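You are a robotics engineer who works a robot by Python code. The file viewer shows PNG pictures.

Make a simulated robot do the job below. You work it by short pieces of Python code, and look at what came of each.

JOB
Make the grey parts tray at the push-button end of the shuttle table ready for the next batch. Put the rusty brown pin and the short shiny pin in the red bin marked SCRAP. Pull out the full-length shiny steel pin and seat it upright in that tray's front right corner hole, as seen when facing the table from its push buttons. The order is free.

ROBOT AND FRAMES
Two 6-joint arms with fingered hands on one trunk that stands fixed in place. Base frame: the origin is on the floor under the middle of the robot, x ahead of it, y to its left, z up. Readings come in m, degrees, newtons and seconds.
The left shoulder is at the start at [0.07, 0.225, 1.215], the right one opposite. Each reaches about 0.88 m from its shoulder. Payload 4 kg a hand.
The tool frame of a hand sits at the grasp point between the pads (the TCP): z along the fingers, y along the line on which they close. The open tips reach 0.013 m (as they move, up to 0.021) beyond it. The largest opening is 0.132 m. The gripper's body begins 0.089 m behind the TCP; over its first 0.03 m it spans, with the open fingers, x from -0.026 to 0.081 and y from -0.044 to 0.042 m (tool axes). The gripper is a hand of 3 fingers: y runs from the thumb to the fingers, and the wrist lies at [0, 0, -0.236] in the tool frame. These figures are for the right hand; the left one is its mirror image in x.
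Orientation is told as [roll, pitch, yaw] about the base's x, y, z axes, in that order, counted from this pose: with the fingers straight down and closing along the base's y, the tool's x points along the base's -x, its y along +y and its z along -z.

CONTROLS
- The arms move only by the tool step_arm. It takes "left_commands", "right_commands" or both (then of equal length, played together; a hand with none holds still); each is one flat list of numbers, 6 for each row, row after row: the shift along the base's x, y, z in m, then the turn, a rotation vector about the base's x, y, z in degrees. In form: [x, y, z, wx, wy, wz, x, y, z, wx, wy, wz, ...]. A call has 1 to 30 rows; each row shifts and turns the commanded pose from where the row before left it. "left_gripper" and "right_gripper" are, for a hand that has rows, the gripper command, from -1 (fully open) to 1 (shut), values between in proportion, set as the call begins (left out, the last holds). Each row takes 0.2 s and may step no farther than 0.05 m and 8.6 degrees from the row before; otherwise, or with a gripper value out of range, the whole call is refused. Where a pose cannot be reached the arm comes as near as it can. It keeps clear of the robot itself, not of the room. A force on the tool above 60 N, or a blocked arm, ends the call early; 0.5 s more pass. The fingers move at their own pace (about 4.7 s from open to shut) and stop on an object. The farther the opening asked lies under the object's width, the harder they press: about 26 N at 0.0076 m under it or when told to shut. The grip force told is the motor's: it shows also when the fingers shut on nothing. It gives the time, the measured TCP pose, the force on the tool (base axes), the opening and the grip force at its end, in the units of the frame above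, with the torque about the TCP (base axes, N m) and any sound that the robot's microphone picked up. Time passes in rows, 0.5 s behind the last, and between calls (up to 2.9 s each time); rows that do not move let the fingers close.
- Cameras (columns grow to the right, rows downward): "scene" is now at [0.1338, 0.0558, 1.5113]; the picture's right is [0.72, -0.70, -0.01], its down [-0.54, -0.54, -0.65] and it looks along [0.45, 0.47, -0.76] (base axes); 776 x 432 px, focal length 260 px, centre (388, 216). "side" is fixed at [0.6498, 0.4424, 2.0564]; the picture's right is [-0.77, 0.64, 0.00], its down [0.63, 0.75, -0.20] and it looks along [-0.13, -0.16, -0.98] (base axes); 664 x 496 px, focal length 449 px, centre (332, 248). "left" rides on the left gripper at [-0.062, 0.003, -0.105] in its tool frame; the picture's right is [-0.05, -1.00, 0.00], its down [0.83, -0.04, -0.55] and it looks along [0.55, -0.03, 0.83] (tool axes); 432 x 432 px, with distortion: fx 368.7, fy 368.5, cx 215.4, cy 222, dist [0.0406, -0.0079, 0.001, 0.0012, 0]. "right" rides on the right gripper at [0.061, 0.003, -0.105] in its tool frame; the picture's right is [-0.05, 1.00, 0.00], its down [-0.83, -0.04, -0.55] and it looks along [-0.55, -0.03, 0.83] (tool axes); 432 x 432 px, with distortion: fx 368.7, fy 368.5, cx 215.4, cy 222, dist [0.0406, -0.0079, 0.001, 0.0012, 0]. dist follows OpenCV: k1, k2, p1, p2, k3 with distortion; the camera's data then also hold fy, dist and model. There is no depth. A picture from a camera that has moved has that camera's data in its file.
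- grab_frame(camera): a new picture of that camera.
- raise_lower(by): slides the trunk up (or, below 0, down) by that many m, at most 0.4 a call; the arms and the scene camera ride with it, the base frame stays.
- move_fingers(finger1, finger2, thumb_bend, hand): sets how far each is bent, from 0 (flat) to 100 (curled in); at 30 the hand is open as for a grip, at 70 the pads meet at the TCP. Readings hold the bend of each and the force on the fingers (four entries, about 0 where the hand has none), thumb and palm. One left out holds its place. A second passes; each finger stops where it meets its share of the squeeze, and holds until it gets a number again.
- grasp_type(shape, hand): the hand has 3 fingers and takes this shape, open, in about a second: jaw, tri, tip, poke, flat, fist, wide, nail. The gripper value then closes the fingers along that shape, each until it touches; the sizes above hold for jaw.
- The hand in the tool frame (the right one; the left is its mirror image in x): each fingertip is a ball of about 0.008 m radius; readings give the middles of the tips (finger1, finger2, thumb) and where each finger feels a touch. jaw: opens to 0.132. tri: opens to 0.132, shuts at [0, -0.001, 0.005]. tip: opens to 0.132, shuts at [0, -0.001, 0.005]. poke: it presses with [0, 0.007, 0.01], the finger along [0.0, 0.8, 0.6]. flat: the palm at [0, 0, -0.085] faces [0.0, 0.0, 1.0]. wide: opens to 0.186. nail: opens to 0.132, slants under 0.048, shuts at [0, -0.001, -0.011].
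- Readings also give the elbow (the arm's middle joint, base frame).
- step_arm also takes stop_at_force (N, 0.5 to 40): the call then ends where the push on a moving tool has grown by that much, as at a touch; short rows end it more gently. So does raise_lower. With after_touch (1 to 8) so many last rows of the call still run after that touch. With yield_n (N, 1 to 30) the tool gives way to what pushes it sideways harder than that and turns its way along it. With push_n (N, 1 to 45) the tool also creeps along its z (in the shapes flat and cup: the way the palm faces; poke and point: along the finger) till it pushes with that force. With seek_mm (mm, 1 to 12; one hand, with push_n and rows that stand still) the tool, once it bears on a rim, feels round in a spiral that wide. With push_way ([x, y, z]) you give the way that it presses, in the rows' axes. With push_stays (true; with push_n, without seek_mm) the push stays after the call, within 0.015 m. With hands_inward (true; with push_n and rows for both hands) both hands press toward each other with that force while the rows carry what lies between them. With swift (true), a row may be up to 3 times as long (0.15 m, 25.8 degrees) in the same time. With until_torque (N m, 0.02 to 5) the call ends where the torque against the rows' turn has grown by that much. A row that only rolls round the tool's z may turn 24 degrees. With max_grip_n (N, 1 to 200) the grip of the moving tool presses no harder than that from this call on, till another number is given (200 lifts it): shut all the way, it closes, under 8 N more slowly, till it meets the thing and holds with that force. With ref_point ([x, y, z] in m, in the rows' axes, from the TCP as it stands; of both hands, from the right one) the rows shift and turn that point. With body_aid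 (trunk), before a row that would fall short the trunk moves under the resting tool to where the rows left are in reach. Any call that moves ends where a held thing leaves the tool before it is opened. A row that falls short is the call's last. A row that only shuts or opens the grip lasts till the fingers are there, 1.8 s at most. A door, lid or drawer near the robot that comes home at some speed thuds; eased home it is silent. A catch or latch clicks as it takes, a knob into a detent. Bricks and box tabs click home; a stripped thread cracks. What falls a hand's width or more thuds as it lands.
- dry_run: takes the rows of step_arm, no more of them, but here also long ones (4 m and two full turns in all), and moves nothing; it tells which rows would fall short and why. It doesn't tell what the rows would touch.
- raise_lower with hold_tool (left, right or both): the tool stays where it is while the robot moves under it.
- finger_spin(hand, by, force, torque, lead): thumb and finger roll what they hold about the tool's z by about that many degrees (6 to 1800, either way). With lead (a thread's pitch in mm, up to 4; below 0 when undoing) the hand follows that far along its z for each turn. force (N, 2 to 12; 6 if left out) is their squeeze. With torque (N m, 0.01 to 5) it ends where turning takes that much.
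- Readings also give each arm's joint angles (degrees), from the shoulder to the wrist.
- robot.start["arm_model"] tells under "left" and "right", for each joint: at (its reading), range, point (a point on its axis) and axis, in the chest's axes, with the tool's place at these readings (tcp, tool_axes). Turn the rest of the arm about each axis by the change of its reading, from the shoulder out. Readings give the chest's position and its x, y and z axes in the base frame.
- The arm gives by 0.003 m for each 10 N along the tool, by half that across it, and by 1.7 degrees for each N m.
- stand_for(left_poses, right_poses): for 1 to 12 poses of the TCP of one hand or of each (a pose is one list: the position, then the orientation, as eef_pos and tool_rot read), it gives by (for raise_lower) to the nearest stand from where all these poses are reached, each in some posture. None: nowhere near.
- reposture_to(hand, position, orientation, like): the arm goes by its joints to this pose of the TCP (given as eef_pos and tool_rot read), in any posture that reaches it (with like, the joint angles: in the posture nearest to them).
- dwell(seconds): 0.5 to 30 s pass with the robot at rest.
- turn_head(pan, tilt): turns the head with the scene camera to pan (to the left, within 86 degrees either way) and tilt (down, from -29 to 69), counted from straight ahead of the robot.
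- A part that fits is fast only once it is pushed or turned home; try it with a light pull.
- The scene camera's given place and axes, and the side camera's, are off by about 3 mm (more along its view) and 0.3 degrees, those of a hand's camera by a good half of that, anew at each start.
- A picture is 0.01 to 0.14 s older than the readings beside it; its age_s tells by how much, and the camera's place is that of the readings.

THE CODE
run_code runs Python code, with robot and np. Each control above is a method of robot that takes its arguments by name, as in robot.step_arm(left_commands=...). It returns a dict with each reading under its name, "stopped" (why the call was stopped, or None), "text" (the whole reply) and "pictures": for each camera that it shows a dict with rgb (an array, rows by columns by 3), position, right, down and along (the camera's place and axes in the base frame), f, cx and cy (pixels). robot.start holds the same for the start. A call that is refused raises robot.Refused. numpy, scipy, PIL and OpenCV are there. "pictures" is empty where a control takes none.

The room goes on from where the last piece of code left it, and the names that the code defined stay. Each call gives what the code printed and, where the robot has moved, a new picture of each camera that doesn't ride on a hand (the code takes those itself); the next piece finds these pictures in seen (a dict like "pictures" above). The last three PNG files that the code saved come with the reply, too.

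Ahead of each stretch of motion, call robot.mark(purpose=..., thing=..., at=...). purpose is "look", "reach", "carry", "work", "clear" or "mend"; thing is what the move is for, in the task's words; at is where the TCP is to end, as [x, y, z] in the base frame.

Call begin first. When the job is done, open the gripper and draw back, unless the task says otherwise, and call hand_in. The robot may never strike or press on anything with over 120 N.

Request:
begin()

```text
The code runs in /workdir/runs/start0.
time: 0.0
left_eef_pos: [0.5469, 0.2238, 1.205]
left_tool_rot: [0.0, 0.1, 0.0]
left_wrist_force: [0.4, 0.6, 0.0]
left_torque: [-0.02, -0.03, 0.01]
left_finger_gap: 0.1317
left_grip_force: 0.1
left_shape: jaw
left_bend: [30.0, 30.0, 30.0]
left_finger forces: [0.0, 0.0, 0.0, 0.0, 0.1, 0.0]
left_fingertips: [[-0.0121, 0.0733, 0.0047], [0.0116, 0.0742, 0.0053], [0.0, -0.0752, 0.0041]]
left_joint angles: [160.5, 0.0, 0.0, 86.2, 0.0, -73.3, 90.0]
left_elbow: [0.2074, 0.2261, 1.5106]
right_eef_pos: [0.6591, -0.2238, 1.1119]
right_tool_rot: [0.1, 0.0, 0.0]
right_wrist_force: [0.1, -0.3, 0.2]
right_torque: [0.01, 0.0, 0.0]
right_finger_gap: 0.1321
right_grip_force: 0.1
right_shape: jaw
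right_bend: [30.0, 30.0, 30.0]
right_finger forces: [0.1, 0.0, 0.0, 0.0, 0.0, 0.0]
right_fingertips: [[0.0124, 0.0741, 0.0046], [-0.0115, 0.0741, 0.0058], [-0.0002, -0.0746, 0.0042]]
right_joint angles: [134.6, 0.0, 0.0, 60.7, 0.1, -72.8, -90.1]
right_elbow: [0.3219, -0.2233, 1.4205]
trunk travel left (down, up): [-0.748, 0.092]
chest position: [0.0228, 0.0009, 1.2141]
chest axes: [[0.9998, 0.0, -0.0192], [0.0, 1.0, 0.0], [0.0192, 0.0, 0.9998]]
head pan, tilt: [45.7, 48.8]
at 0 s; pictures: scene, side
```

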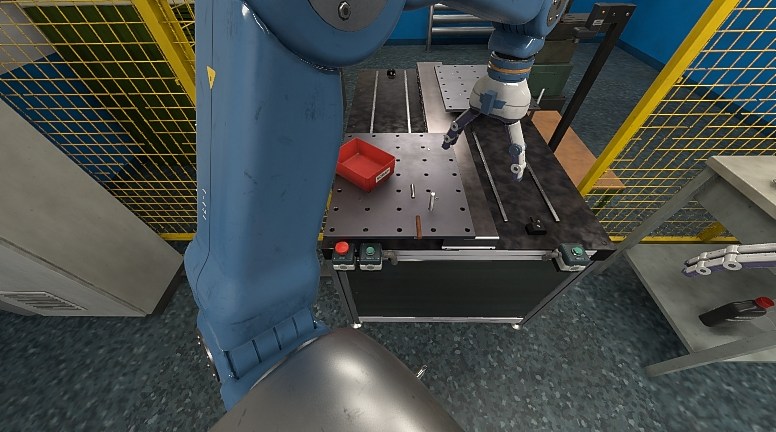

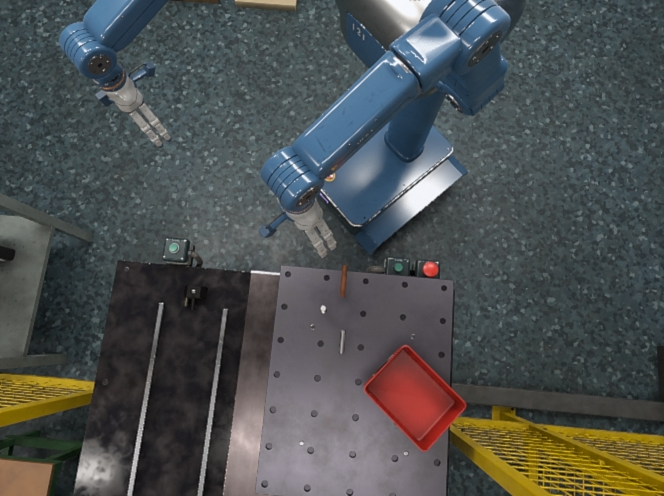

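```python
from PIL import Image
import cv2, json
print(robot.start.keys())
print(robot.start['arm_model'])
P={}
for c in ['scene','side','left','right']:
    r=robot.grab_frame(camera=c)
    P[c]=r['pictures'][c]
    print(c,{k:v for k,v in P[c].items() if k!='rgb'})
def crop(p,box,s,name):
    im=Image.fromarray(p['rgb']).crop(box)
    im=im.resize((im.width*s,im.height*s),Image.BICUBIC); im.save(name)
crop(P['scene'],(320,120,520,280),5,'a.png')
crop(P['side'],(250,240,480,470),4,'b.png')
crop(P['left'],(0,0,432,432),2,'c.png')
```

```text
dict_keys(['stopped', 'text', 'time', 'left_eef_pos', 'left_tool_rot', 'left_wrist_force', 'left_torque', 'left_finger_gap', 'left_grip_force', 'left_shape', 'left_bend', 'left_finger forces', 'left_fingertips', 'left_joint angles', 'left_elbow', 'right_eef_pos', 'right_tool_rot', 'right_wrist_force', 'right_torque', 'right_finger_gap', 'right_grip_force', 'right_shape', 'right_bend', 'right_finger forces', 'right_fingertips', 'right_joint angles', 'right_elbow', 'trunk travel left (down, up)', 'chest position', 'chest axes', 'head pan, tilt', 'pictures', 'arm_model'])
{'left': {'at': [160.45, 0.0, 0.0, 86.16, 0.0, -73.28, 90.0], 'range': [[-66.0, 170.0], [-23.0, 147.0], [0.0, 0.0], [2.0, 144.0], [-164.0, 164.0], [-115.0, 115.0], [-172.0, 172.0]], 'point': [[0.0466, 0.155, 0.0013], [0.0466, 0.225, 0.0013], [0.0772, 0.225, 0.0931], [0.1771, 0.225, 0.2978], [0.283, 0.225, 0.3013], [0.4919, 0.225, 0.2468], [0.4939, 0.225, 0.1919]], 'axis': [[0.0, -1.0, 0.0], [-0.9486, 0.0, 0.3164], [0.0, 0.0, 0.0], [0.0, 1.0, -0.0001], [-0.9677, 0.0, 0.2522], [0.0, -1.0, 0.0], [-0.037, 0.0, 0.9993]], 'slides': [False, False, False, False, False, False, False], 'tcp': [0.5006, 0.225, 0.0106], 'tool_axes': [[-0.9993, 0.0, -0.037], [0.0, 1.0, 0.0], [0.037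, 0.0, -0.9993]]}, 'right': {'at': [134.63, 0.02, 0.0, 60.7, 0.1, -72.84, -90.13], 'range': [[-66.0, 170.0], [-23.0, 147.0], [0.0, 0.0], [2.0, 144.0], [-164.0, 164.0], [-115.0, 115.0], [-172.0, 172.0]], 'point': [[0.0466, -0.155, 0.0013], [0.0466, -0.225, 0.0013], [0.1142, -0.225, 0.0706], [0.2932, -0.2251, 0.2114], [0.3991, -0.2251, 0.2141], [0.6077, -0.2251, 0.1584], [0.6098, -0.225, 0.1034]], 'axis': [[0.0, -1.0, 0.0], [0.7161, 0.0, -0.698], [0.0, 0.0, 0.0], [0.0002, 1.0, 0.0002], [0.9661, -0.0001, -0.2583], [-0.0006, -1.0, -0.0019], [0.0382, 0.0019, -0.9993]], 'slides': [False, False, False, False, False, False, False], 'tcp': [0.6167, -0.2247, -0.0778], 'tool_axes': [[-0.9993, -0.0015, -0.0382], [-0.0016, 1.0, 0.0018], [0.0382, 0.0019, -0.9993]]}}
scene {'position': array([0.1338, 0.0558, 1.5113]), 'right': array([ 0.7152, -0.6988, -0.0138]), 'down': array([-0.5385, -0.5384, -0.6482]), 'along': array([ 0.4455,  0.471 , -0.7613]), 'f': 260.0, 'cx': 388.0, 'cy': 216.0, 'age_s': 0.083}
side {'position': array([0.6498, 0.4424, 2.0564]), 'right': array([-0.7675,  0.6411,  0.    ]), 'down': array([ 0.6278,  0.7516, -0.2026]), 'along': array([-0.1299, -0.1555, -0.9793]), 'f': 448.8, 'cx': 332.0, 'cy': 248.0, 'age_s': 0.079}
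left {'position': array([0.6093, 0.2284, 1.3098]), 'right': array([ 0.052 , -0.9987, -0.0012]), 'down': array([-0.8295, -0.0438,  0.5567]), 'along': array([-0.5561, -0.028 , -0.8307]), 'f': 368.7, 'cx': 215.4, 'cy': 222.0, 'fy': 368.5, 'dist': array([ 0.0406, -0.0079,  0.001 ,  0.0012,  0.    ]), 'model': 'radial', 'age_s': 0.108}
right {'position': array([ 0.5989, -0.2209,  1.2166]), 'right': array([0.0508, 0.9987, 0.0013]), 'down': array([ 0.8312, -0.043 ,  0.5543]), 'along': array([ 0.5536, -0.0272, -0.8323]), 'f': 368.7, 'cx': 215.4, 'cy': 222.0, 'fy': 368.5, 'dist': array([ 0.0406, -0.0079,  0.001 ,  0.0012,  0.    ]), 'model': 'radial', 'age_s': 0.096}
at 0 s; pictures: a.png, b.png, c.png
```

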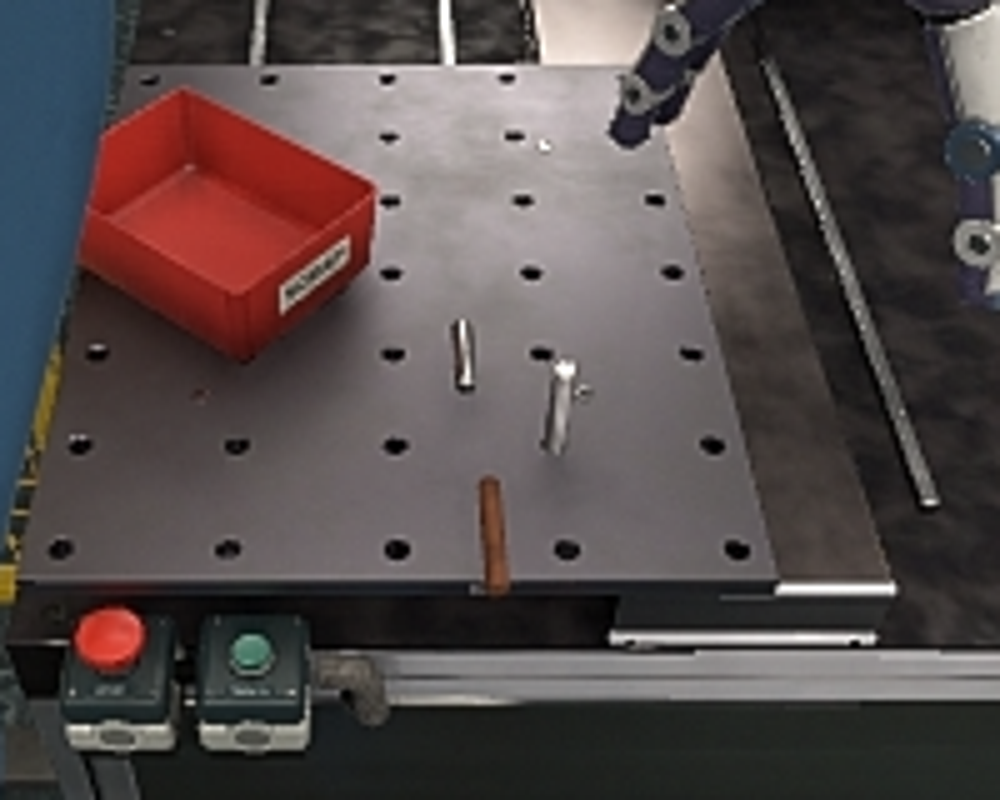

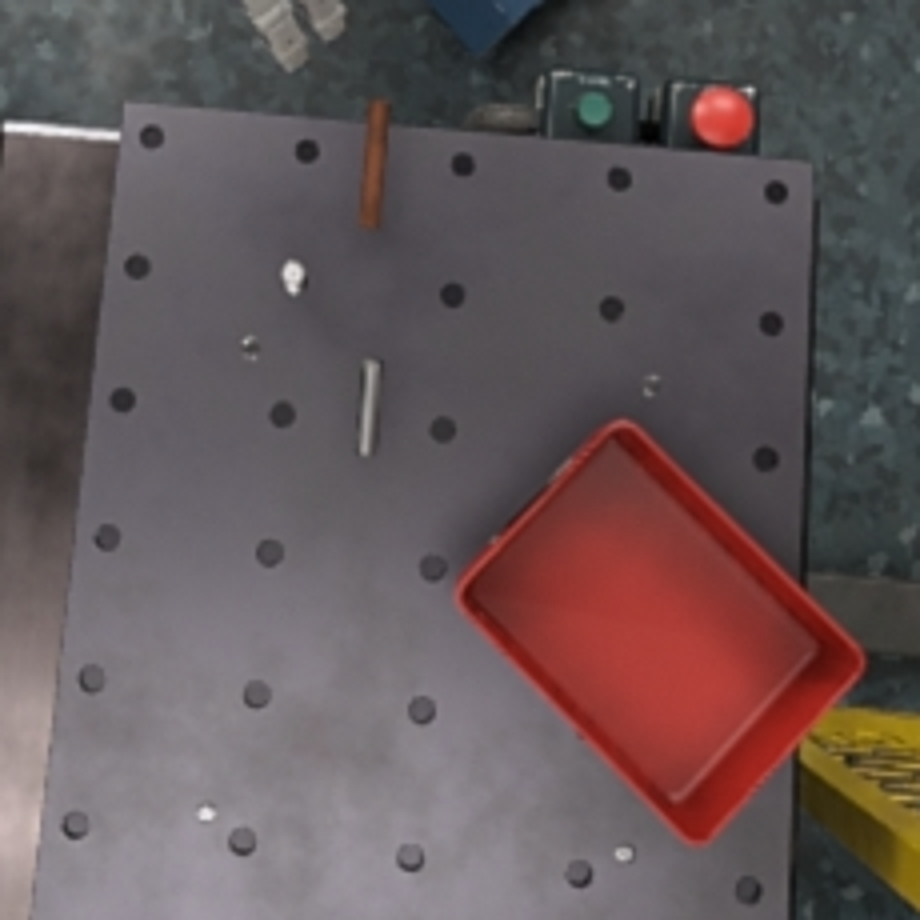

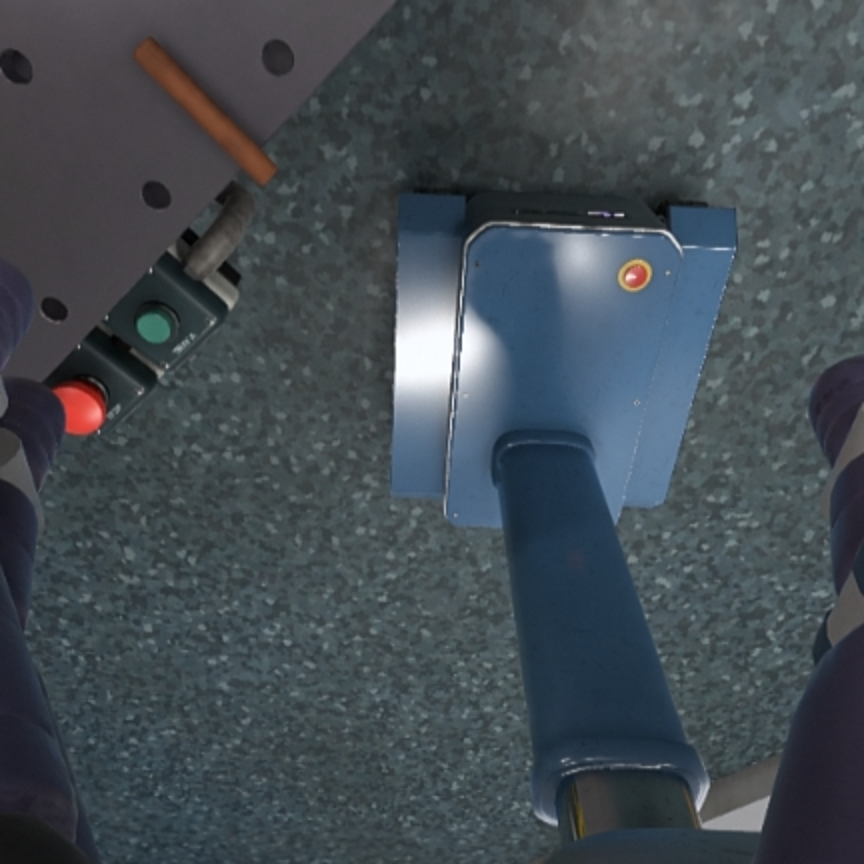

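```python
from scipy.optimize import least_squares
from scipy.spatial.transform import Rotation as Rot
def camR(p):
    R=np.array([p['right'],p['down'],p['along']]).T
    U,_,Vt=np.linalg.svd(R); return U@Vt
def ray(p,uv):
    K=np.array([[p['f'],0,p['cx']],[0,p.get('fy',p['f']),p['cy']],[0,0,1]])
    d=np.array(p.get('dist',np.zeros(5)),float)
    n=cv2.undistortPoints(np.array([[uv]],float),K,d)[0,0]
    v=camR(p)@np.array([n[0],n[1],1]); return np.array(p['position']),v/np.linalg.norm(v)
def proj(p,X,dp=np.zeros(6)):
    X=np.atleast_2d(X)
    R=Rot.from_rotvec(dp[3:]).as_matrix()@camR(p)
    c=(X-(np.array(p['position'])+dp[:3]))@R
    K=np.array([[p['f'],0,p['cx']],[0,p.get('fy',p['f']),p['cy']],[0,0,1]])
    d=np.array(p.get('dist',np.zeros(5)),float)
    return cv2.projectPoints(c,np.zeros(3),np.zeros(3),K,d)[0][:,0]
def tri(obs):
    A=np.zeros((3,3));b=np.zeros(3)
    for p,uv in obs:
        o,v=ray(p,uv);M=np.eye(3)-np.outer(v,v);A+=M;b+=M@o
    X=np.linalg.solve(A,b)
    return X,[np.round(proj(p,X)[0]-uv,1) for p,uv in obs]
def onz(p,uv,z):
    o,v=ray(p,uv); return o+v*(z-o[2])/v[2]
sc=lambda u,v:np.array([320+u/5-.5,120+v/5-.5])
sd=lambda u,v:np.array([250+u/4-.5,240+v/4-.5])
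lf=lambda u,v:np.array([u/2-.5,v/2-.5])
# (col from right, row from front)
Hs={(4,0):(60,549),(3,0):(228,549),(2,0):(397,549),(1,0):(567,549),(0,0):(737,549),(4,1):(79,444),(3,1):(236,444),(2,1):(395,444),(0,1):(712,444),(4,2):(96,352),(2,2):(393,353),(1,2):(541,353),(0,2):(691,353),(2,3):(391,272),(1,3):(531,272),(0,3):(672,271),(2,4):(390,201),(1,4):(522,201),(0,4):(654,200),(2,5):(388,136),(1,5):(514,135)}
Hd={(0,0):(151,136),(1,0):(307,150),(2,0):(462,164),(3,0):(619,178),(4,0):(776,192),(0,1):(137,266),(2,1):(452,295),(3,1):(611,309),(4,1):(771,323),(0,2):(122,399),(1,2):(282,414),(2,2):(442,429),(4,2):(765,459),(0,3):(107,537),(1,3):(270,552),(2,3):(432,567),(0,4):(91,678),(1,4):(257,694),(2,4):(421,710),(0,5):(75,825),(1,5):(242,841),(2,5):(410,857),(3,5):(579,873),(4,5):(748,890)}
Hl={(1,0):(278,57),(2,0):(156,195),(3,0):(54,309),(2,1):(15,66)}
for k in Hs:
    if k in Hd:
        o=[(P['scene'],sc(*Hs[k])),(P['side'],sd(*Hd[k]))]
        X,e=tri(o); print(k,X.round(4),e)
        if k in Hl:
            X,e=tri(o+[(P['left'],lf(*Hl[k]))]); print('   3:',X.round(4),e)
crop(P['scene'],(400,175,480,250),12,'a.png')
crop(P['side'],(275,255,375,365),9,'b.png')
crop(P['right'],(0,0,432,432),2,'c.png')
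```

```text
(4, 0) [0.3397 0.5239 0.8895] [array([-0.2, -0. ]), array([-0.2,  0. ])]
(3, 0) [0.4119 0.4517 0.8896] [array([-0., -0.]), array([-0.1, -0. ])]
   3: [0.4125 0.4515 0.8869] [array([0.2, 0.5]), array([-0.4,  0.2]), array([-1.5,  1. ])]
(2, 0) [0.4842 0.3794 0.8897] [array([0.1, 0. ]), array([0.1, 0. ])]
   3: [0.4851 0.3789 0.8872] [array([0.4, 0.4]), array([-0.3,  0.2]), array([-1.6,  1.1])]
(1, 0) [0.5562 0.3073 0.8899] [array([0.1, 0. ]), array([0.1, 0. ])]
   3: [0.5573 0.3064 0.8879] [array([0.5, 0.4]), array([-0.4,  0.1]), array([-2.1,  1.5])]
(0, 0) [0.6285 0.2351 0.8898] [array([0.3, 0. ]), array([0.3, 0.1])]
(4, 1) [0.3995 0.584  0.8903] [array([-0.1, -0. ]), array([-0.1, -0. ])]
(3, 1) [0.4719 0.5119 0.8898] [array([0.1, 0. ]), array([0.1, 0. ])]
(2, 1) [0.5446 0.4396 0.8895] [array([0.1, 0. ]), array([0.1, 0. ])]
   3: [0.5454 0.4392 0.8873] [array([0.4, 0.4]), array([-0.3,  0.2]), array([-1.8,  1. ])]
(0, 1) [0.6885 0.2954 0.8894] [array([0.3, 0. ]), array([0.3, 0.1])]
(4, 2) [0.4598 0.6444 0.8902] [array([0.1, 0. ]), array([0.1, 0. ])]
(2, 2) [0.6044 0.4996 0.8889] [array([0.1, 0. ]), array([0.1, 0. ])]
(1, 2) [0.6762 0.4275 0.8887] [array([0.2, 0. ]), array([0.3, 0.1])]
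(0, 2) [0.7486 0.355  0.8886] [array([0.3, 0. ]), array([0.3, 0.1])]
(2, 3) [0.664  0.5596 0.8889] [array([0.1, 0. ]), array([0.2, 0. ])]
(1, 3) [0.7361 0.4877 0.8884] [array([0.1, 0. ]), array([0.2, 0. ])]
(0, 3) [0.8087 0.4154 0.8888] [array([0.2, 0. ]), array([0.3, 0.1])]
(2, 4) [0.7245 0.6198 0.8874] [array([0.1, 0. ]), array([0.1, 0. ])]
(1, 4) [0.7963 0.5478 0.8871] [array([0.1, 0. ]), array([0.1, 0. ])]
(0, 4) [0.8686 0.4754 0.8875] [array([0.3, 0. ]), array([0.5, 0.1])]
(2, 5) [0.7843 0.6801 0.8876] [array([0.1, 0. ]), array([0.2, 0. ])]
(1, 5) [0.8568 0.6077 0.888 ] [array([0.2, 0. ]), array([0.3, 0.1])]
at 0 s; pictures: a.png, b.png, c.png
```

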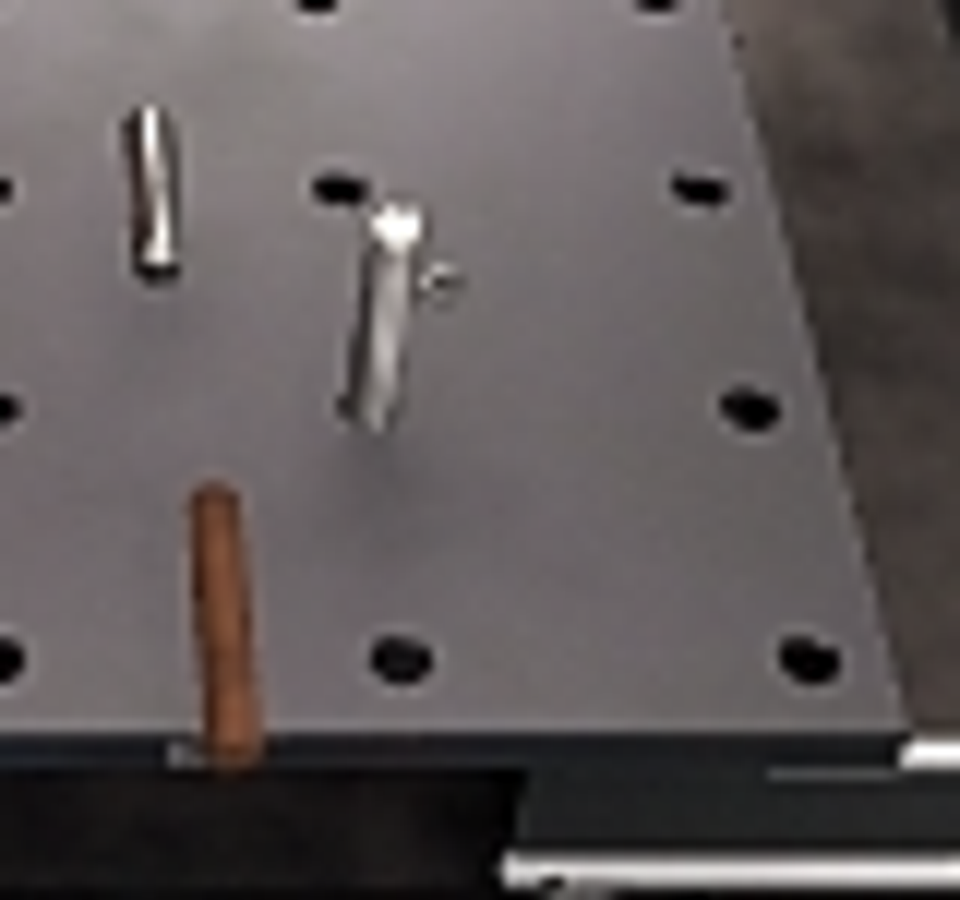

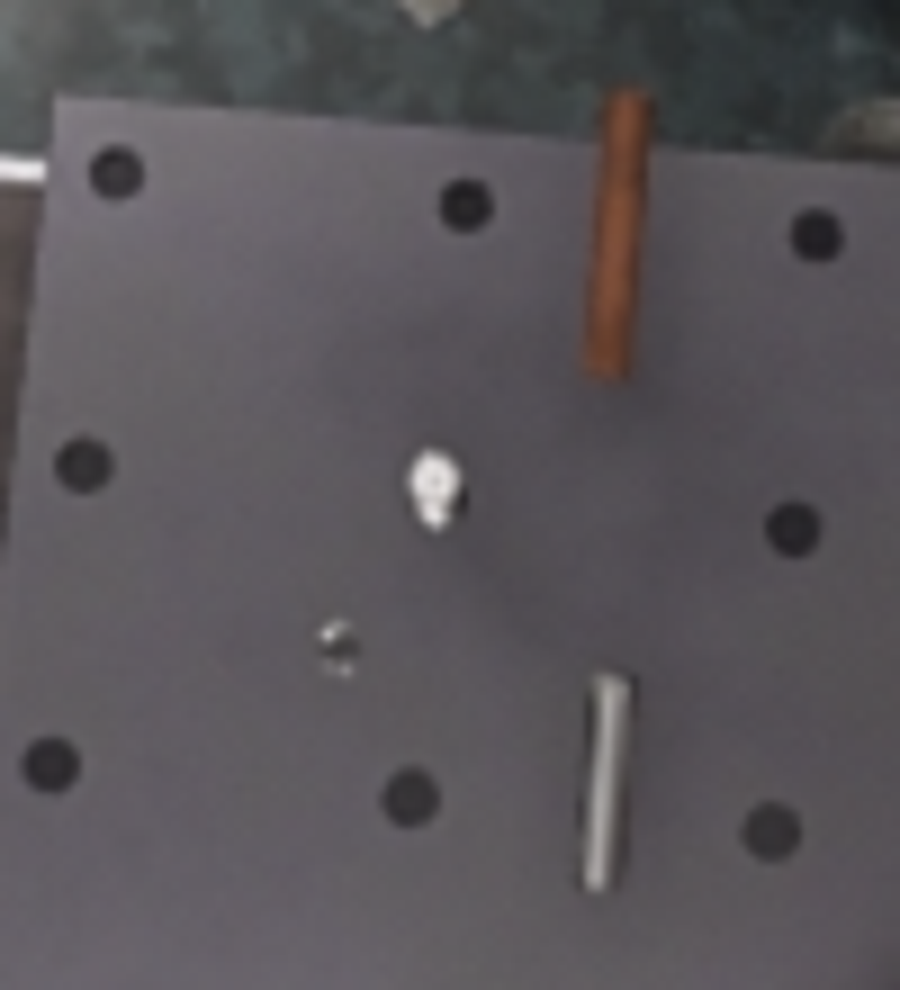

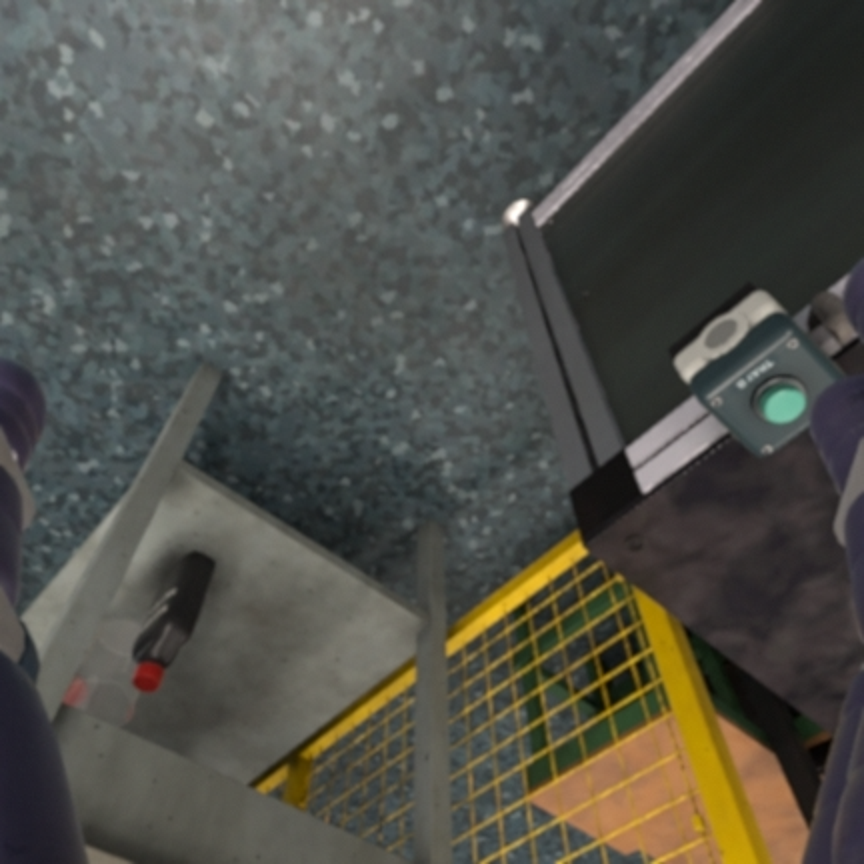

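```python
def grid(g,k):
    x0,y0,z0,th,a,b=g
    f=np.array([np.cos(th),np.sin(th),0]); l=np.array([-np.sin(th),np.cos(th),0])
    return np.array([x0,y0,z0])+l*a*k[0]+f*b*k[1]
def res(x,off=0.5):
    g=x[:6];r=[]
    for i,(c,H,f,s) in enumerate([('scene',Hs,sc,1),('side',Hd,sd,1),('left',Hl,lf,.6)]):
        dp=x[6+6*i:12+6*i]
        for k,uv in H.items():
            r+=list((proj(P[c],grid(g,k),dp)[0]-f(*uv)-off)/0.25)
        r+=list(dp[:3]/(0.002*s))+list(dp[3:]/np.radians(0.2*s))
    return np.array(r)
for off in [0,0.5]:
    s=least_squares(res,np.r_[.6285,.235,.888,np.pi/4,.102,.085,np.zeros(18)],args=(off,),x_scale=0.001)
    print(off,s.cost,s.x[:6].round(4),np.degrees(s.x[3]),np.sqrt(np.diag(np.linalg.inv(s.jac.T@s.jac)))[:6].round(4))
    print(np.c_[s.x[6:].reshape(3,6)[:,:3]*1000,np.degrees(s.x[6:].reshape(3,6)[:,3:])].round(2))
G=s.x[:6]
def corr(p,dp):
    q=dict(p);R=Rot.from_rotvec(dp[3:]).as_matrix()@camR(p)
    q['position']=np.array(p['position'])+dp[:3];q['right'],q['down'],q['along']=R.T;return q
Q={c:corr(P[c],s.x[6+6*i:12+6*i]) for i,c in enumerate(['scene','side','left'])}
DP={c:s.x[6+6*i:12+6*i].copy() for i,c in enumerate(['scene','side','left'])}
sc2=lambda u,v:np.array([400+u/12,175+v/12]); sd2=lambda u,v:np.array([275+u/9,255+v/9])
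zt=G[2]
print('rusty side',onz(Q['side'],sd2(629,90),zt+.006),onz(Q['side'],sd2(607,378),zt+.006))
print('rusty left',onz(Q['left'],lf(144,49)+.5,zt+.006),onz(Q['left'],lf(269,175)+.5,zt+.006))
print('short side',onz(Q['side'],sd2(610,674),zt+.006),onz(Q['side'],sd2(596,892),zt+.006))
print('short scene',onz(Q['scene'],sc2(157,267),zt+.006),onz(Q['scene'],sc2(147,118),zt+.006))
print('top',tri([(Q['scene'],sc2(398,225)),(Q['side'],sd2(435,478))]),grid(G,(1,1)))
for a,b in [((183,88),(862,660)),((376,187),(700,843)),((238,292),(456,597))]:
    pass
for a,b in [((183,88),(700,843)),((376,187),(456,597)),((238,292),(622,420))]:
    print('bin',tri([(Q['scene'],sc(*a)+.5),(Q['side'],sd(*b)+.5)]))
crop(P['left'],(0,0,216,144),5,'c.png')
```

```text
0 8.447890596977722 [0.6313 0.233  0.8884 0.785  0.1023 0.0849] 44.97933157931281 [0.0013 0.0012 0.0023 0.0018 0.0003 0.0003]
[[-1.08 -1.7   0.79 -0.09 -0.15 -0.11]
 [ 0.3  -0.29 -1.24 -0.07 -0.1  -0.01]
 [ 0.28  0.72  0.16  0.05  0.02  0.01]]
0.5 8.820020152147245 [0.631  0.2326 0.8889 0.7851 0.1022 0.0848] 44.98112869401721 [0.0013 0.0012 0.0023 0.0018 0.0003 0.0003]
[[-1.11 -1.44  1.18  0.   -0.17 -0.05]
 [ 0.25 -0.94 -1.11 -0.15 -0.1  -0.  ]
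 [ 0.31  0.86 -0.02  0.06  0.02 -0.01]]
rusty side [0.50134926 0.31080051 0.89489012] [0.56024406 0.37070017 0.89489012]
rusty left [0.55888255 0.36944041 0.89489012] [0.50249769 0.3124751  0.89489012]
short side [0.61346898 0.43512528 0.89489012] [0.65515955 0.47847192 0.89489012]
short scene [0.61322905 0.43652871 0.89489012] [0.65619409 0.47915358 0.89489012]
top (array([0.61827366, 0.36511852, 0.95740088]), [array([-0.1, -0. ]), array([-0.1, -0. ])]) [0.61868403 0.36488732 0.88889012]
bin (array([0.64751804, 0.76190715, 0.95856514]), [array([-0.4, -0.1]), array([-0.7, -0.1])])
bin (array([0.66549717, 0.57217494, 0.95716985]), [array([0., 0.]), array([0.1, 0. ])])
bin (array([0.52391534, 0.55813064, 0.95784483]), [array([-0.2, -0. ]), array([-0.3, -0. ])])
at 0 s; pictures: c.png
```

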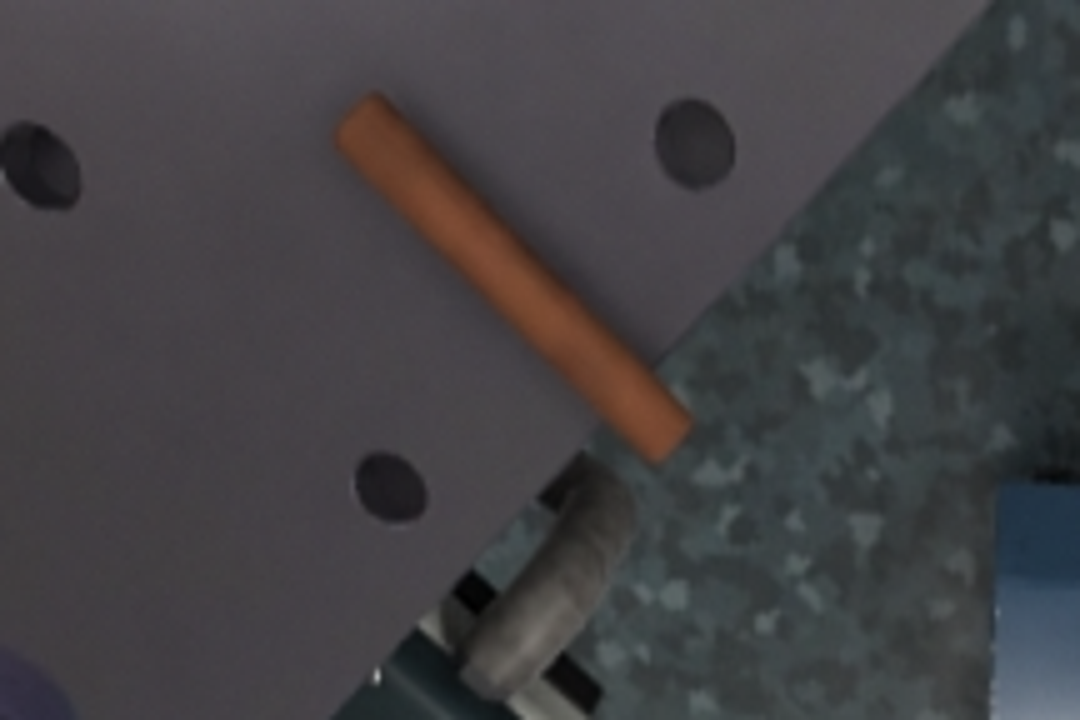

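```python
poses={'rusty':[.533,.343,.89,0,0,45],'short':[.6345,.4573,.89,0,0,46],'short_up':[.6345,.4573,1.0,0,0,46],'long':[.6185,.365,.94,0,0,45],'hole':[.631,.2326,.94,0,0,45],
'bin1':[.575,.62,1.0,0,0,45],'bin1low':[.575,.62,.92,0,0,45],'bin2':[.586,.66,.92,0,0,45],'bin3':[.586,.65,.92,0,-15,45],'bin3up':[.586,.65,1.0,0,-15,45]}
for k,p in poses.items():
    r=robot.stand_for(left_poses=[p]); print(k,r['text'])
print(onz(Q['side'],sd(862,660)+.5,.958))
```

```text
rusty by: 0.0
short by: -0.1
short_up by: None
long by: 0.0
hole by: 0.0
bin1 by: None
bin1low by: None
bin2 by: None
bin3 by: -0.1
bin3up by: 0.0
[0.50726594 0.74988069 0.958     ]
at 0 s; pictures: scene, side
```

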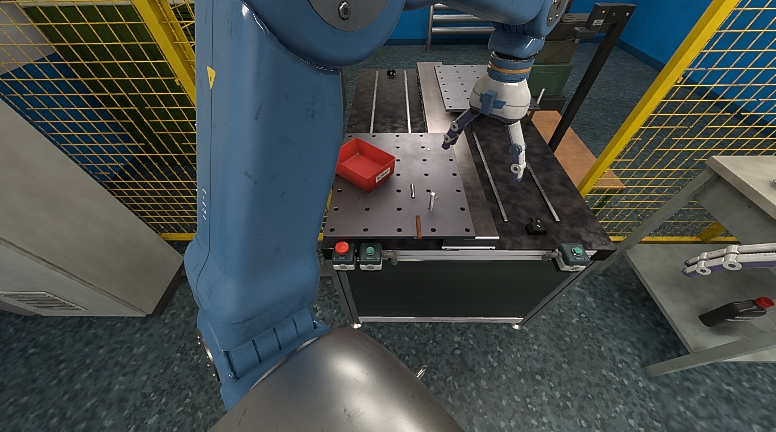

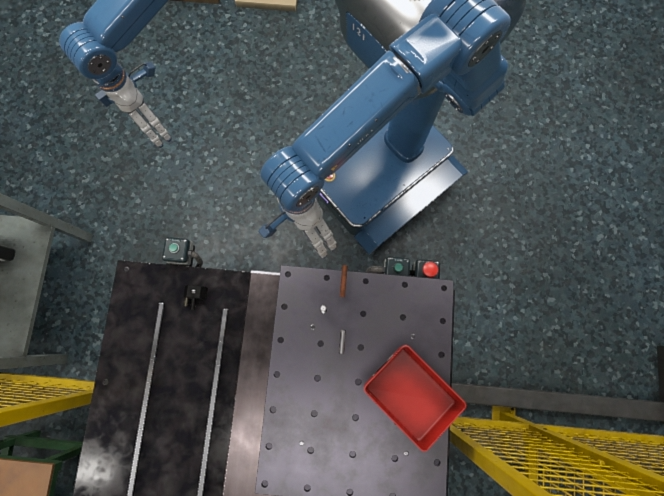

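```python
AM=robot.start['arm_model']['left']
S0=robot.start
def fk(q,cp,ca,full=False):
    T=np.eye(4);pts=[]
    for i in range(7):
        a=np.array(AM['axis'][i]);p=np.array(AM['point'][i])
        pts.append(T[:3,:3]@p+T[:3,3])
        if np.linalg.norm(a)<.5: continue
        R=Rot.from_rotvec(a/np.linalg.norm(a)*np.radians(q[i]-AM['at'][i])).as_matrix()
        M=np.eye(4);M[:3,:3]=R;M[:3,3]=p-R@p;T=T@M
    C=np.array(ca).T
    X=C@(T[:3,:3]@np.array(AM['tcp'])+T[:3,3])+cp
    R=C@T[:3,:3]@np.array(AM['tool_axes']).T
    if full: return X,R,[C@p+cp for p in pts]
    return X,R
R0=np.diag([-1.,1,-1])
def rpy(r): return Rot.from_euler('xyz',r,degrees=True).as_matrix()@R0
def torpy(R): return Rot.from_matrix(R@R0).as_euler('xyz',degrees=True)
cp=np.array(S0['chest position']);ca=S0['chest axes']
X,R=fk(AM['at'],cp,ca);print(X,torpy(R))
X,R=fk(AM['at'],cp,np.array(ca).T);print(X,torpy(R))
AMr=robot.start['arm_model']['right']; print(np.array(ca).T@AMr['tcp']+cp)
```

```text
[0.5235034  0.2259     1.21508636] [ 0.         -1.02029641  0.        ]
[0.52309636 0.2259     1.2343094 ] [ 6.35104677e-15 -3.22062400e+00  1.79110520e-16]
[ 0.6378829  -0.2238      1.12447492]
at 0 s; pictures: none, as the robot has not moved
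```

```python
def rowsbetween(p0,R_0,p1,R_1):
    return list(np.array(p1)-p0)+list(np.degrees(Rot.from_matrix(R_1@R_0.T).as_rotvec()))
def dry(ps,start=None):
    p=np.array(S['left_eef_pos']);R=rpy(S['left_tool_rot']);rows=[]
    for q in ps:
        rows+=rowsbetween(p,R,q[:3],rpy(q[3:]));p=np.array(q[:3]);R=rpy(q[3:])
    return robot.dry_run(left_commands=[float(x) for x in rows])
S=S0
for k,p in [('rusty',[.533,.343,.89,0,0,45]),('short',[.6345,.4573,.89,0,0,46]),('short',[.6345,.4573,.93,0,0,46]),('short',[.6345,.4573,.97,0,0,46]),('short near',[.627,.45,.885,0,0,46]),('short lean',[.6345,.4573,.885,0,-4,46]),('bin',[.58,.64,.92,0,-20,45]),('bin',[.58,.64,.92,0,-15,45]),('bin',[.58,.64,1.0,0,-15,45])]:
    r=dry([p]);print(k,p,r['text'])
print(r.keys())
```

```text
rusty [0.533, 0.343, 0.89, 0, 0, 45] every row is in reach
left fingertips at the last pose, as now bent (base frame): [[0.487, 0.405, 0.885], [0.47, 0.388, 0.885], [0.584, 0.291, 0.886]]
short [0.6345, 0.4573, 0.89, 0, 0, 46] every row is in reach
left fingertips at the last pose, as now bent (base frame): [[0.588, 0.519, 0.885], [0.571, 0.501, 0.885], [0.686, 0.406, 0.886]]
short [0.6345, 0.4573, 0.93, 0, 0, 46] every row is in reach
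left fingertips at the last pose, as now bent (base frame): [[0.588, 0.519, 0.925], [0.571, 0.501, 0.925], [0.686, 0.406, 0.926]]
short [0.6345, 0.4573, 0.97, 0, 0, 46] every row is in reach
left fingertips at the last pose, as now bent (base frame): [[0.588, 0.519, 0.965], [0.571, 0.501, 0.965], [0.686, 0.406, 0.966]]
short near [0.627, 0.45, 0.885, 0, 0, 46] every row is in reach
left fingertips at the last pose, as now bent (base frame): [[0.58, 0.511, 0.88], [0.563, 0.494, 0.88], [0.679, 0.399, 0.881]]
short lean [0.6345, 0.4573, 0.885, 0, -4, 46] every row is in reach
left fingertips at the last pose, as now bent (base frame): [[0.588, 0.519, 0.881], [0.571, 0.502, 0.879], [0.687, 0.407, 0.881]]
bin [0.58, 0.64, 0.92, 0, -20, 45] every row is in reach
left fingertips at the last pose, as now bent (base frame): [[0.535, 0.703, 0.919], [0.519, 0.687, 0.911], [0.632, 0.589, 0.916]]
bin [0.58, 0.64, 0.92, 0, -15, 45] every row is in reach
left fingertips at the last pose, as now bent (base frame): [[0.535, 0.703, 0.918], [0.518, 0.686, 0.912], [0.632, 0.589, 0.916]]
bin [0.58, 0.64, 1.0, 0, -15, 45] every row is in reach
left fingertips at the last pose, as now bent (base frame): [[0.535, 0.703, 0.998], [0.518, 0.686, 0.992], [0.632, 0.589, 0.996]]
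dict_keys(['stopped', 'text', 'every row is in reach', 'left fingertips at the last pose, as now bent (base frame)', 'pictures'])
at 0 s; pictures: scene, side
```

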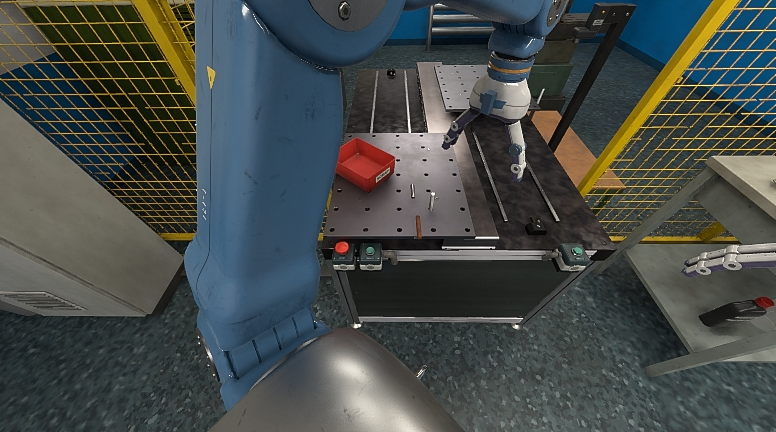

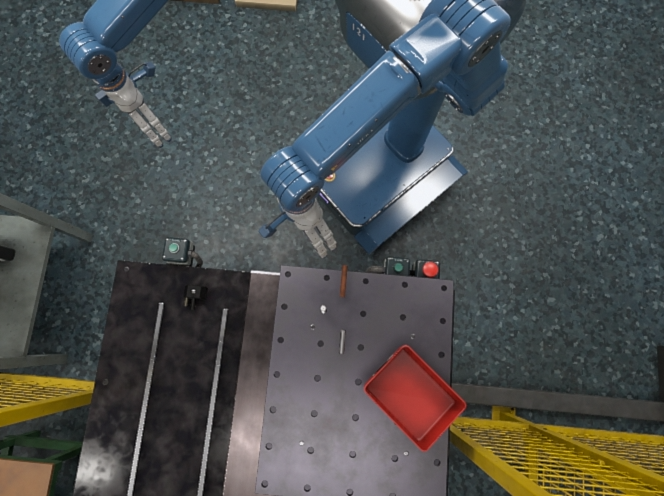

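```python
from scipy.interpolate import CubicSpline, PchipInterpolator
fw=np.array([np.cos(G[3]),np.sin(G[3]),0]);lw=np.array([-fw[1],fw[0],0])
tl=lambda X:np.round([(X-G[:3])@fw,(X-G[:3])@lw,X[2]],4)
for z in [0,.5,1,1.3]: print('post',z,tl(onz(Q['side'],(500,468),z)),tl(onz(Q['scene'],(175,75),z)))
def show(r):
    global S
    S=r
    print('stopped',r['stopped'])
    print('\n'.join(l for l in r['text'].split('\n') if not l.startswith(('right','head','chest axes'))))
def path(wps,n,ease=True):
    p0=np.r_[S['left_eef_pos'],S['left_tool_rot']]
    W=np.array([p0]+[np.array(w,float) for w in wps])
    d=np.r_[0,np.cumsum(np.linalg.norm(np.diff(W[:,:3],axis=0),axis=1)+0.001*np.linalg.norm(np.diff(W[:,3:],axis=0),axis=1)+1e-6)]
    sp=PchipInterpolator(d/d[-1],W)
    t=np.linspace(0,1,n+1)
    if ease: t=0.3*t+0.7*(0.5-0.5*np.cos(np.pi*t))
    X=sp(t);rows=[]
    for a,b in zip(X[:-1],X[1:]): rows+=rowsbetween(a[:3],rpy(a[3:]),b[:3],rpy(b[3:]))
    return [float(x) for x in rows]
def snap(name='c.png',box=(0,0,432,432),s=2):
    p=robot.grab_frame(camera='left')['pictures']['left'];crop(p,box,s,name);return p
robot.mark(purpose='reach',thing='rusty brown pin',at=[.5307,.341,.889])
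show(robot.grasp_type(shape='nail',hand='left'))
show(robot.step_arm(left_commands=path([[.532,.332,1.03,0,0,40],[.5307,.341,.95,0,0,45]],16),left_gripper=1-2*.026/.132))
L1=snap()
```

```text
post 0 [0.6219 0.885  0.    ] [3.5221 3.402  0.    ]
post 0.5 [0.5098 0.7023 0.5   ] [2.1996 2.3521 0.5   ]
post 1 [0.3977 0.5197 1.    ] [0.8771 1.3022 1.    ]
post 1.3 [0.3304 0.4101 1.3   ] [0.0835 0.6723 1.3   ]
stopped None
time: 0.9
left_eef_pos: [0.5463, 0.224, 1.2041]
left_tool_rot: [0.0, 0.2, 0.0]
left_wrist_force: [0.4, 0.5, -0.7]
left_torque: [0.01, -0.01, 0.0]
left_finger_gap: 0.1317
left_grip_force: 0.0
left_shape: nail
left_bend: [30.0, 30.0, 30.0]
left_finger forces: [0.0, 0.0, 0.1, 0.0, 0.0, 0.1]
left_fingertips: [[-0.0121, 0.0733, 0.0047], [0.0116, 0.0742, 0.0053], [0.0, -0.0752, 0.0041]]
left_joint angles: [160.4, 0.0, 0.0, 86.3, 0.0, -73.2, 90.0]
left_elbow: [0.2074, 0.2261, 1.5106]
trunk travel left (down, up): [-0.748, 0.092]
chest position: [0.0225, 0.0009, 1.2141]
stopped None
time: 4.6
left_eef_pos: [0.5307, 0.3406, 0.9522]
left_tool_rot: [0.3, -0.2, 44.9]
left_wrist_force: [-0.2, -0.7, -0.4]
left_torque: [-0.01, -0.05, -0.01]
left_finger_gap: 0.0247
left_grip_force: 0.3
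left_shape: nail
left_bend: [67.0, 67.0, 51.0]
left_finger forces: [0.0, 0.0, 0.0, 0.0, 0.1, 0.0]
left_fingertips: [[-0.0119, 0.0209, -0.0107], [0.0117, 0.0209, -0.0106], [-0.0002, -0.0214, -0.0118]]
left_joint angles: [140.0, 23.1, 0.0, 101.0, -28.5, -39.1, 142.0]
left_elbow: [0.2821, 0.3521, 1.4214]
left joints allow a turn about the tool's z of: [310.0, -30.0]
trunk travel left (down, up): [-0.748, 0.092]
chest position: [0.0227, 0.0006, 1.2141]
at 5 s; pictures: scene, side, c.png
```

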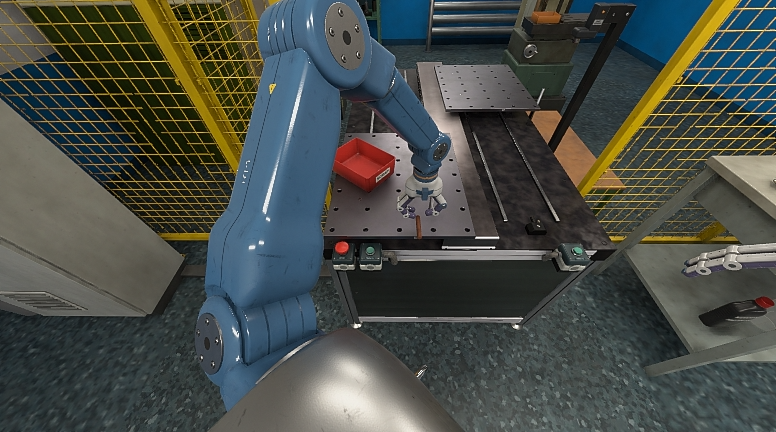

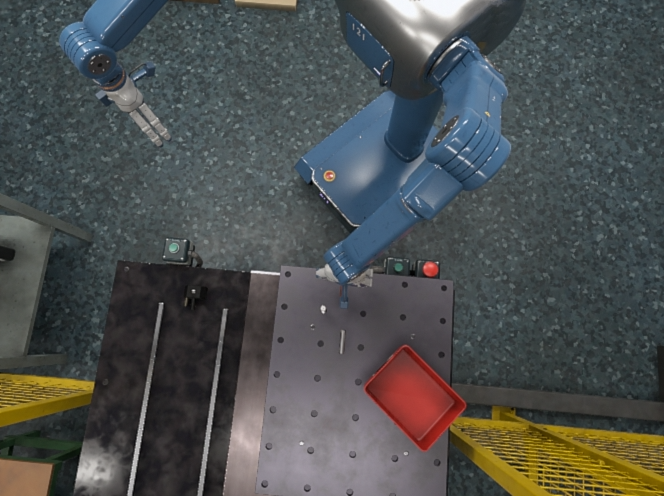

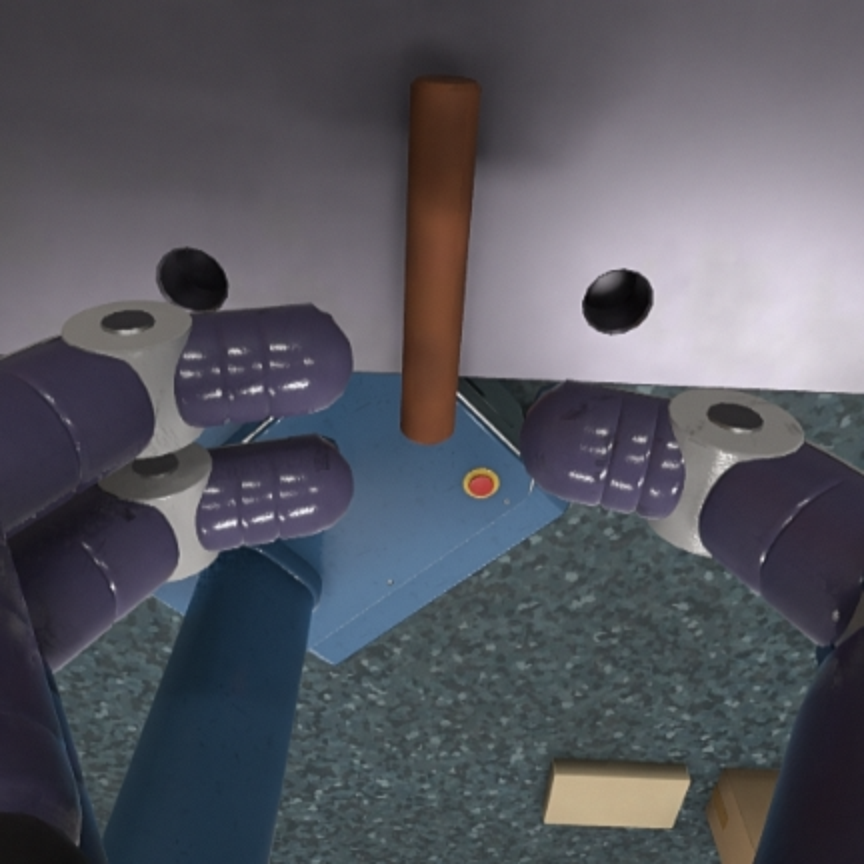

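```python
l2=lambda u,v:np.array([u/2,v/2])
for z in [.886,.889,.892]:
    a=onz(L1,l2(617.5,301),z);b=onz(L1,l2(192.5,279),z);print(z,tl(a),tl(b),np.linalg.norm(a-b))
for uv in [(411,90),(481,92),(402,425),(455,428),(406,260),(468,262),(582,301),(653,301)]:
    print(uv,tl(onz(L1,l2(*uv),zt+(.006 if uv[0]<500 else 0))))
print(tl(np.array(S['left_eef_pos'])))
Rt=rpy(S['left_tool_rot'])
print(proj(L1,np.array(S['left_fingertips'])@Rt.T+S['left_eef_pos'])*2)
```

```text
0.886 [-0.0013  0.0999  0.886 ] [-7.000e-04  2.035e-01  8.860e-01] 0.10358959340341593
0.889 [-1.000e-04  1.008e-01  8.890e-01] [5.000e-04 2.025e-01 8.890e-01] 0.10177435520125318
0.892 [0.0011 0.1016 0.892 ] [0.0017 0.2016 0.892 ] 0.09995911699909063
(411, 90) [0.0445 0.1519 0.8949]
(481, 92) [0.0448 0.138  0.8949]
(402, 425) [-0.0343  0.1517  0.8949]
(455, 428) [-0.0345  0.1379  0.8949]
(406, 260) [0.0098 0.1519 0.8949]
(468, 262) [0.01   0.1379 0.8949]
(582, 301) [-6.000e-04  1.093e-01  8.889e-01]
(653, 301) [2.000e-04 9.220e-02 8.889e-01]
[0.0054 0.1472 0.9522]
[[279.74082825 367.3657952 ]
 [289.31527082 497.29923699]
 [562.53492513 450.79832457]]
at 5 s; pictures: none, as the robot has not moved
```

```python
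TP=lambda f,l,z:np.r_[(G[:3]+f*fw+l*lw)[:2],z]
t=TP(.006,.1467,.895)
show(robot.step_arm(left_commands=path([[*t,0,0,45]],6)))
show(robot.step_arm(left_commands=[0.]*6*5,push_n=3))
```

```text
stopped None
time: 7.0
left_eef_pos: [0.5293, 0.3408, 0.8932]
left_tool_rot: [-0.6, 0.3, 45.0]
left_wrist_force: [0.0, 0.3, 0.6]
left_torque: [0.02, 0.01, 0.01]
left_finger_gap: 0.0247
left_grip_force: 0.0
left_shape: nail
left_bend: [67.0, 67.0, 51.0]
left_finger forces: [0.0, 0.0, 0.1, 0.0, 0.0, 0.0]
left_fingertips: [[-0.0119, 0.0209, -0.0107], [0.0117, 0.0209, -0.0106], [-0.0002, -0.0214, -0.0118]]
left_joint angles: [132.0, 23.4, 0.0, 99.6, -28.1, -32.1, 141.3]
left_elbow: [0.3102, 0.3565, 1.3913]
left joints allow a turn about the tool's z of: [310.0, -30.0]
trunk travel left (down, up): [-0.748, 0.092]
chest position: [0.0225, 0.001, 1.2141]
stopped None
time: 8.3
left_eef_pos: [0.5302, 0.341, 0.889]
left_tool_rot: [-0.5, 0.3, 45.0]
left_wrist_force: [0.4, -0.8, -0.2]
left_mean force: [0.1, 0.07, -0.06]
left_torque: [0.0, 0.0, 0.04]
left_finger_gap: 0.0247
left_grip_force: 0.0
left_shape: nail
left_bend: [67.0, 67.0, 51.0]
left_finger forces: [0.0, 0.0, 0.0, 0.0, 0.0, 0.0]
left_fingertips: [[-0.0119, 0.0209, -0.0107], [0.0117, 0.0209, -0.0106], [-0.0002, -0.0214, -0.0118]]
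left_joint angles: [131.1, 23.2, 0.0, 99.2, -27.8, -31.5, 141.1]
left_elbow: [0.3137, 0.3531, 1.3857]
left joints allow a turn about the tool's z of: [310.0, -30.0]
trunk travel left (down, up): [-0.748, 0.092]
chest position: [0.0227, 0.0009, 1.2141]
at 8 s; pictures: scene, side
```

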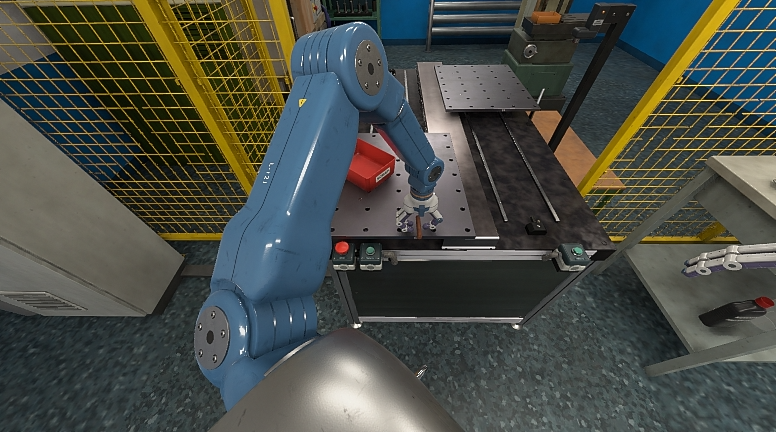

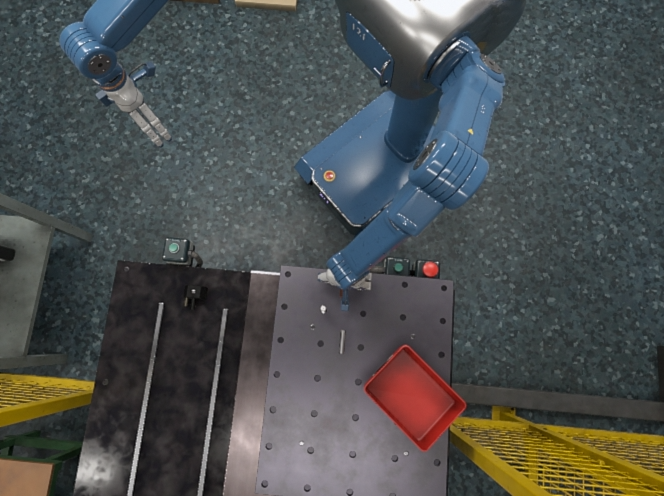

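```python
show(robot.step_arm(left_commands=[0.]*6*6,push_n=3))
L2=snap()
```

```text
stopped None
time: 9.7
left_eef_pos: [0.5303, 0.3411, 0.8869]
left_tool_rot: [-0.5, 0.3, 45.0]
left_wrist_force: [0.4, -0.4, 1.3]
left_mean force: [-0.06, 0.25, 2.01]
left_torque: [0.02, 0.02, 0.01]
left_finger_gap: 0.0263
left_grip_force: 0.1
left_shape: nail
left_bend: [67.0, 68.0, 51.0]
left_finger forces: [0.9, 1.0, 0.1, 0.1, 0.7, 0.0]
left_fingertips: [[-0.0119, 0.0209, -0.0107], [0.0117, 0.0209, -0.0106], [-0.0002, -0.0214, -0.0118]]
left_touch: [[-0.0133, 0.0192, -0.0026], [0.0102, 0.0175, -0.0033], [0.0003, -0.022, -0.0035]]
left_joint angles: [130.8, 23.0, 0.0, 99.1, -27.6, -31.3, 141.0]
left_elbow: [0.3111, 0.3494, 1.3847]
left joints allow a turn about the tool's z of: [310.0, -30.0]
trunk travel left (down, up): [-0.748, 0.092]
chest position: [0.0223, 0.0008, 1.2141]
at 10 s; pictures: scene, side, c.png
```

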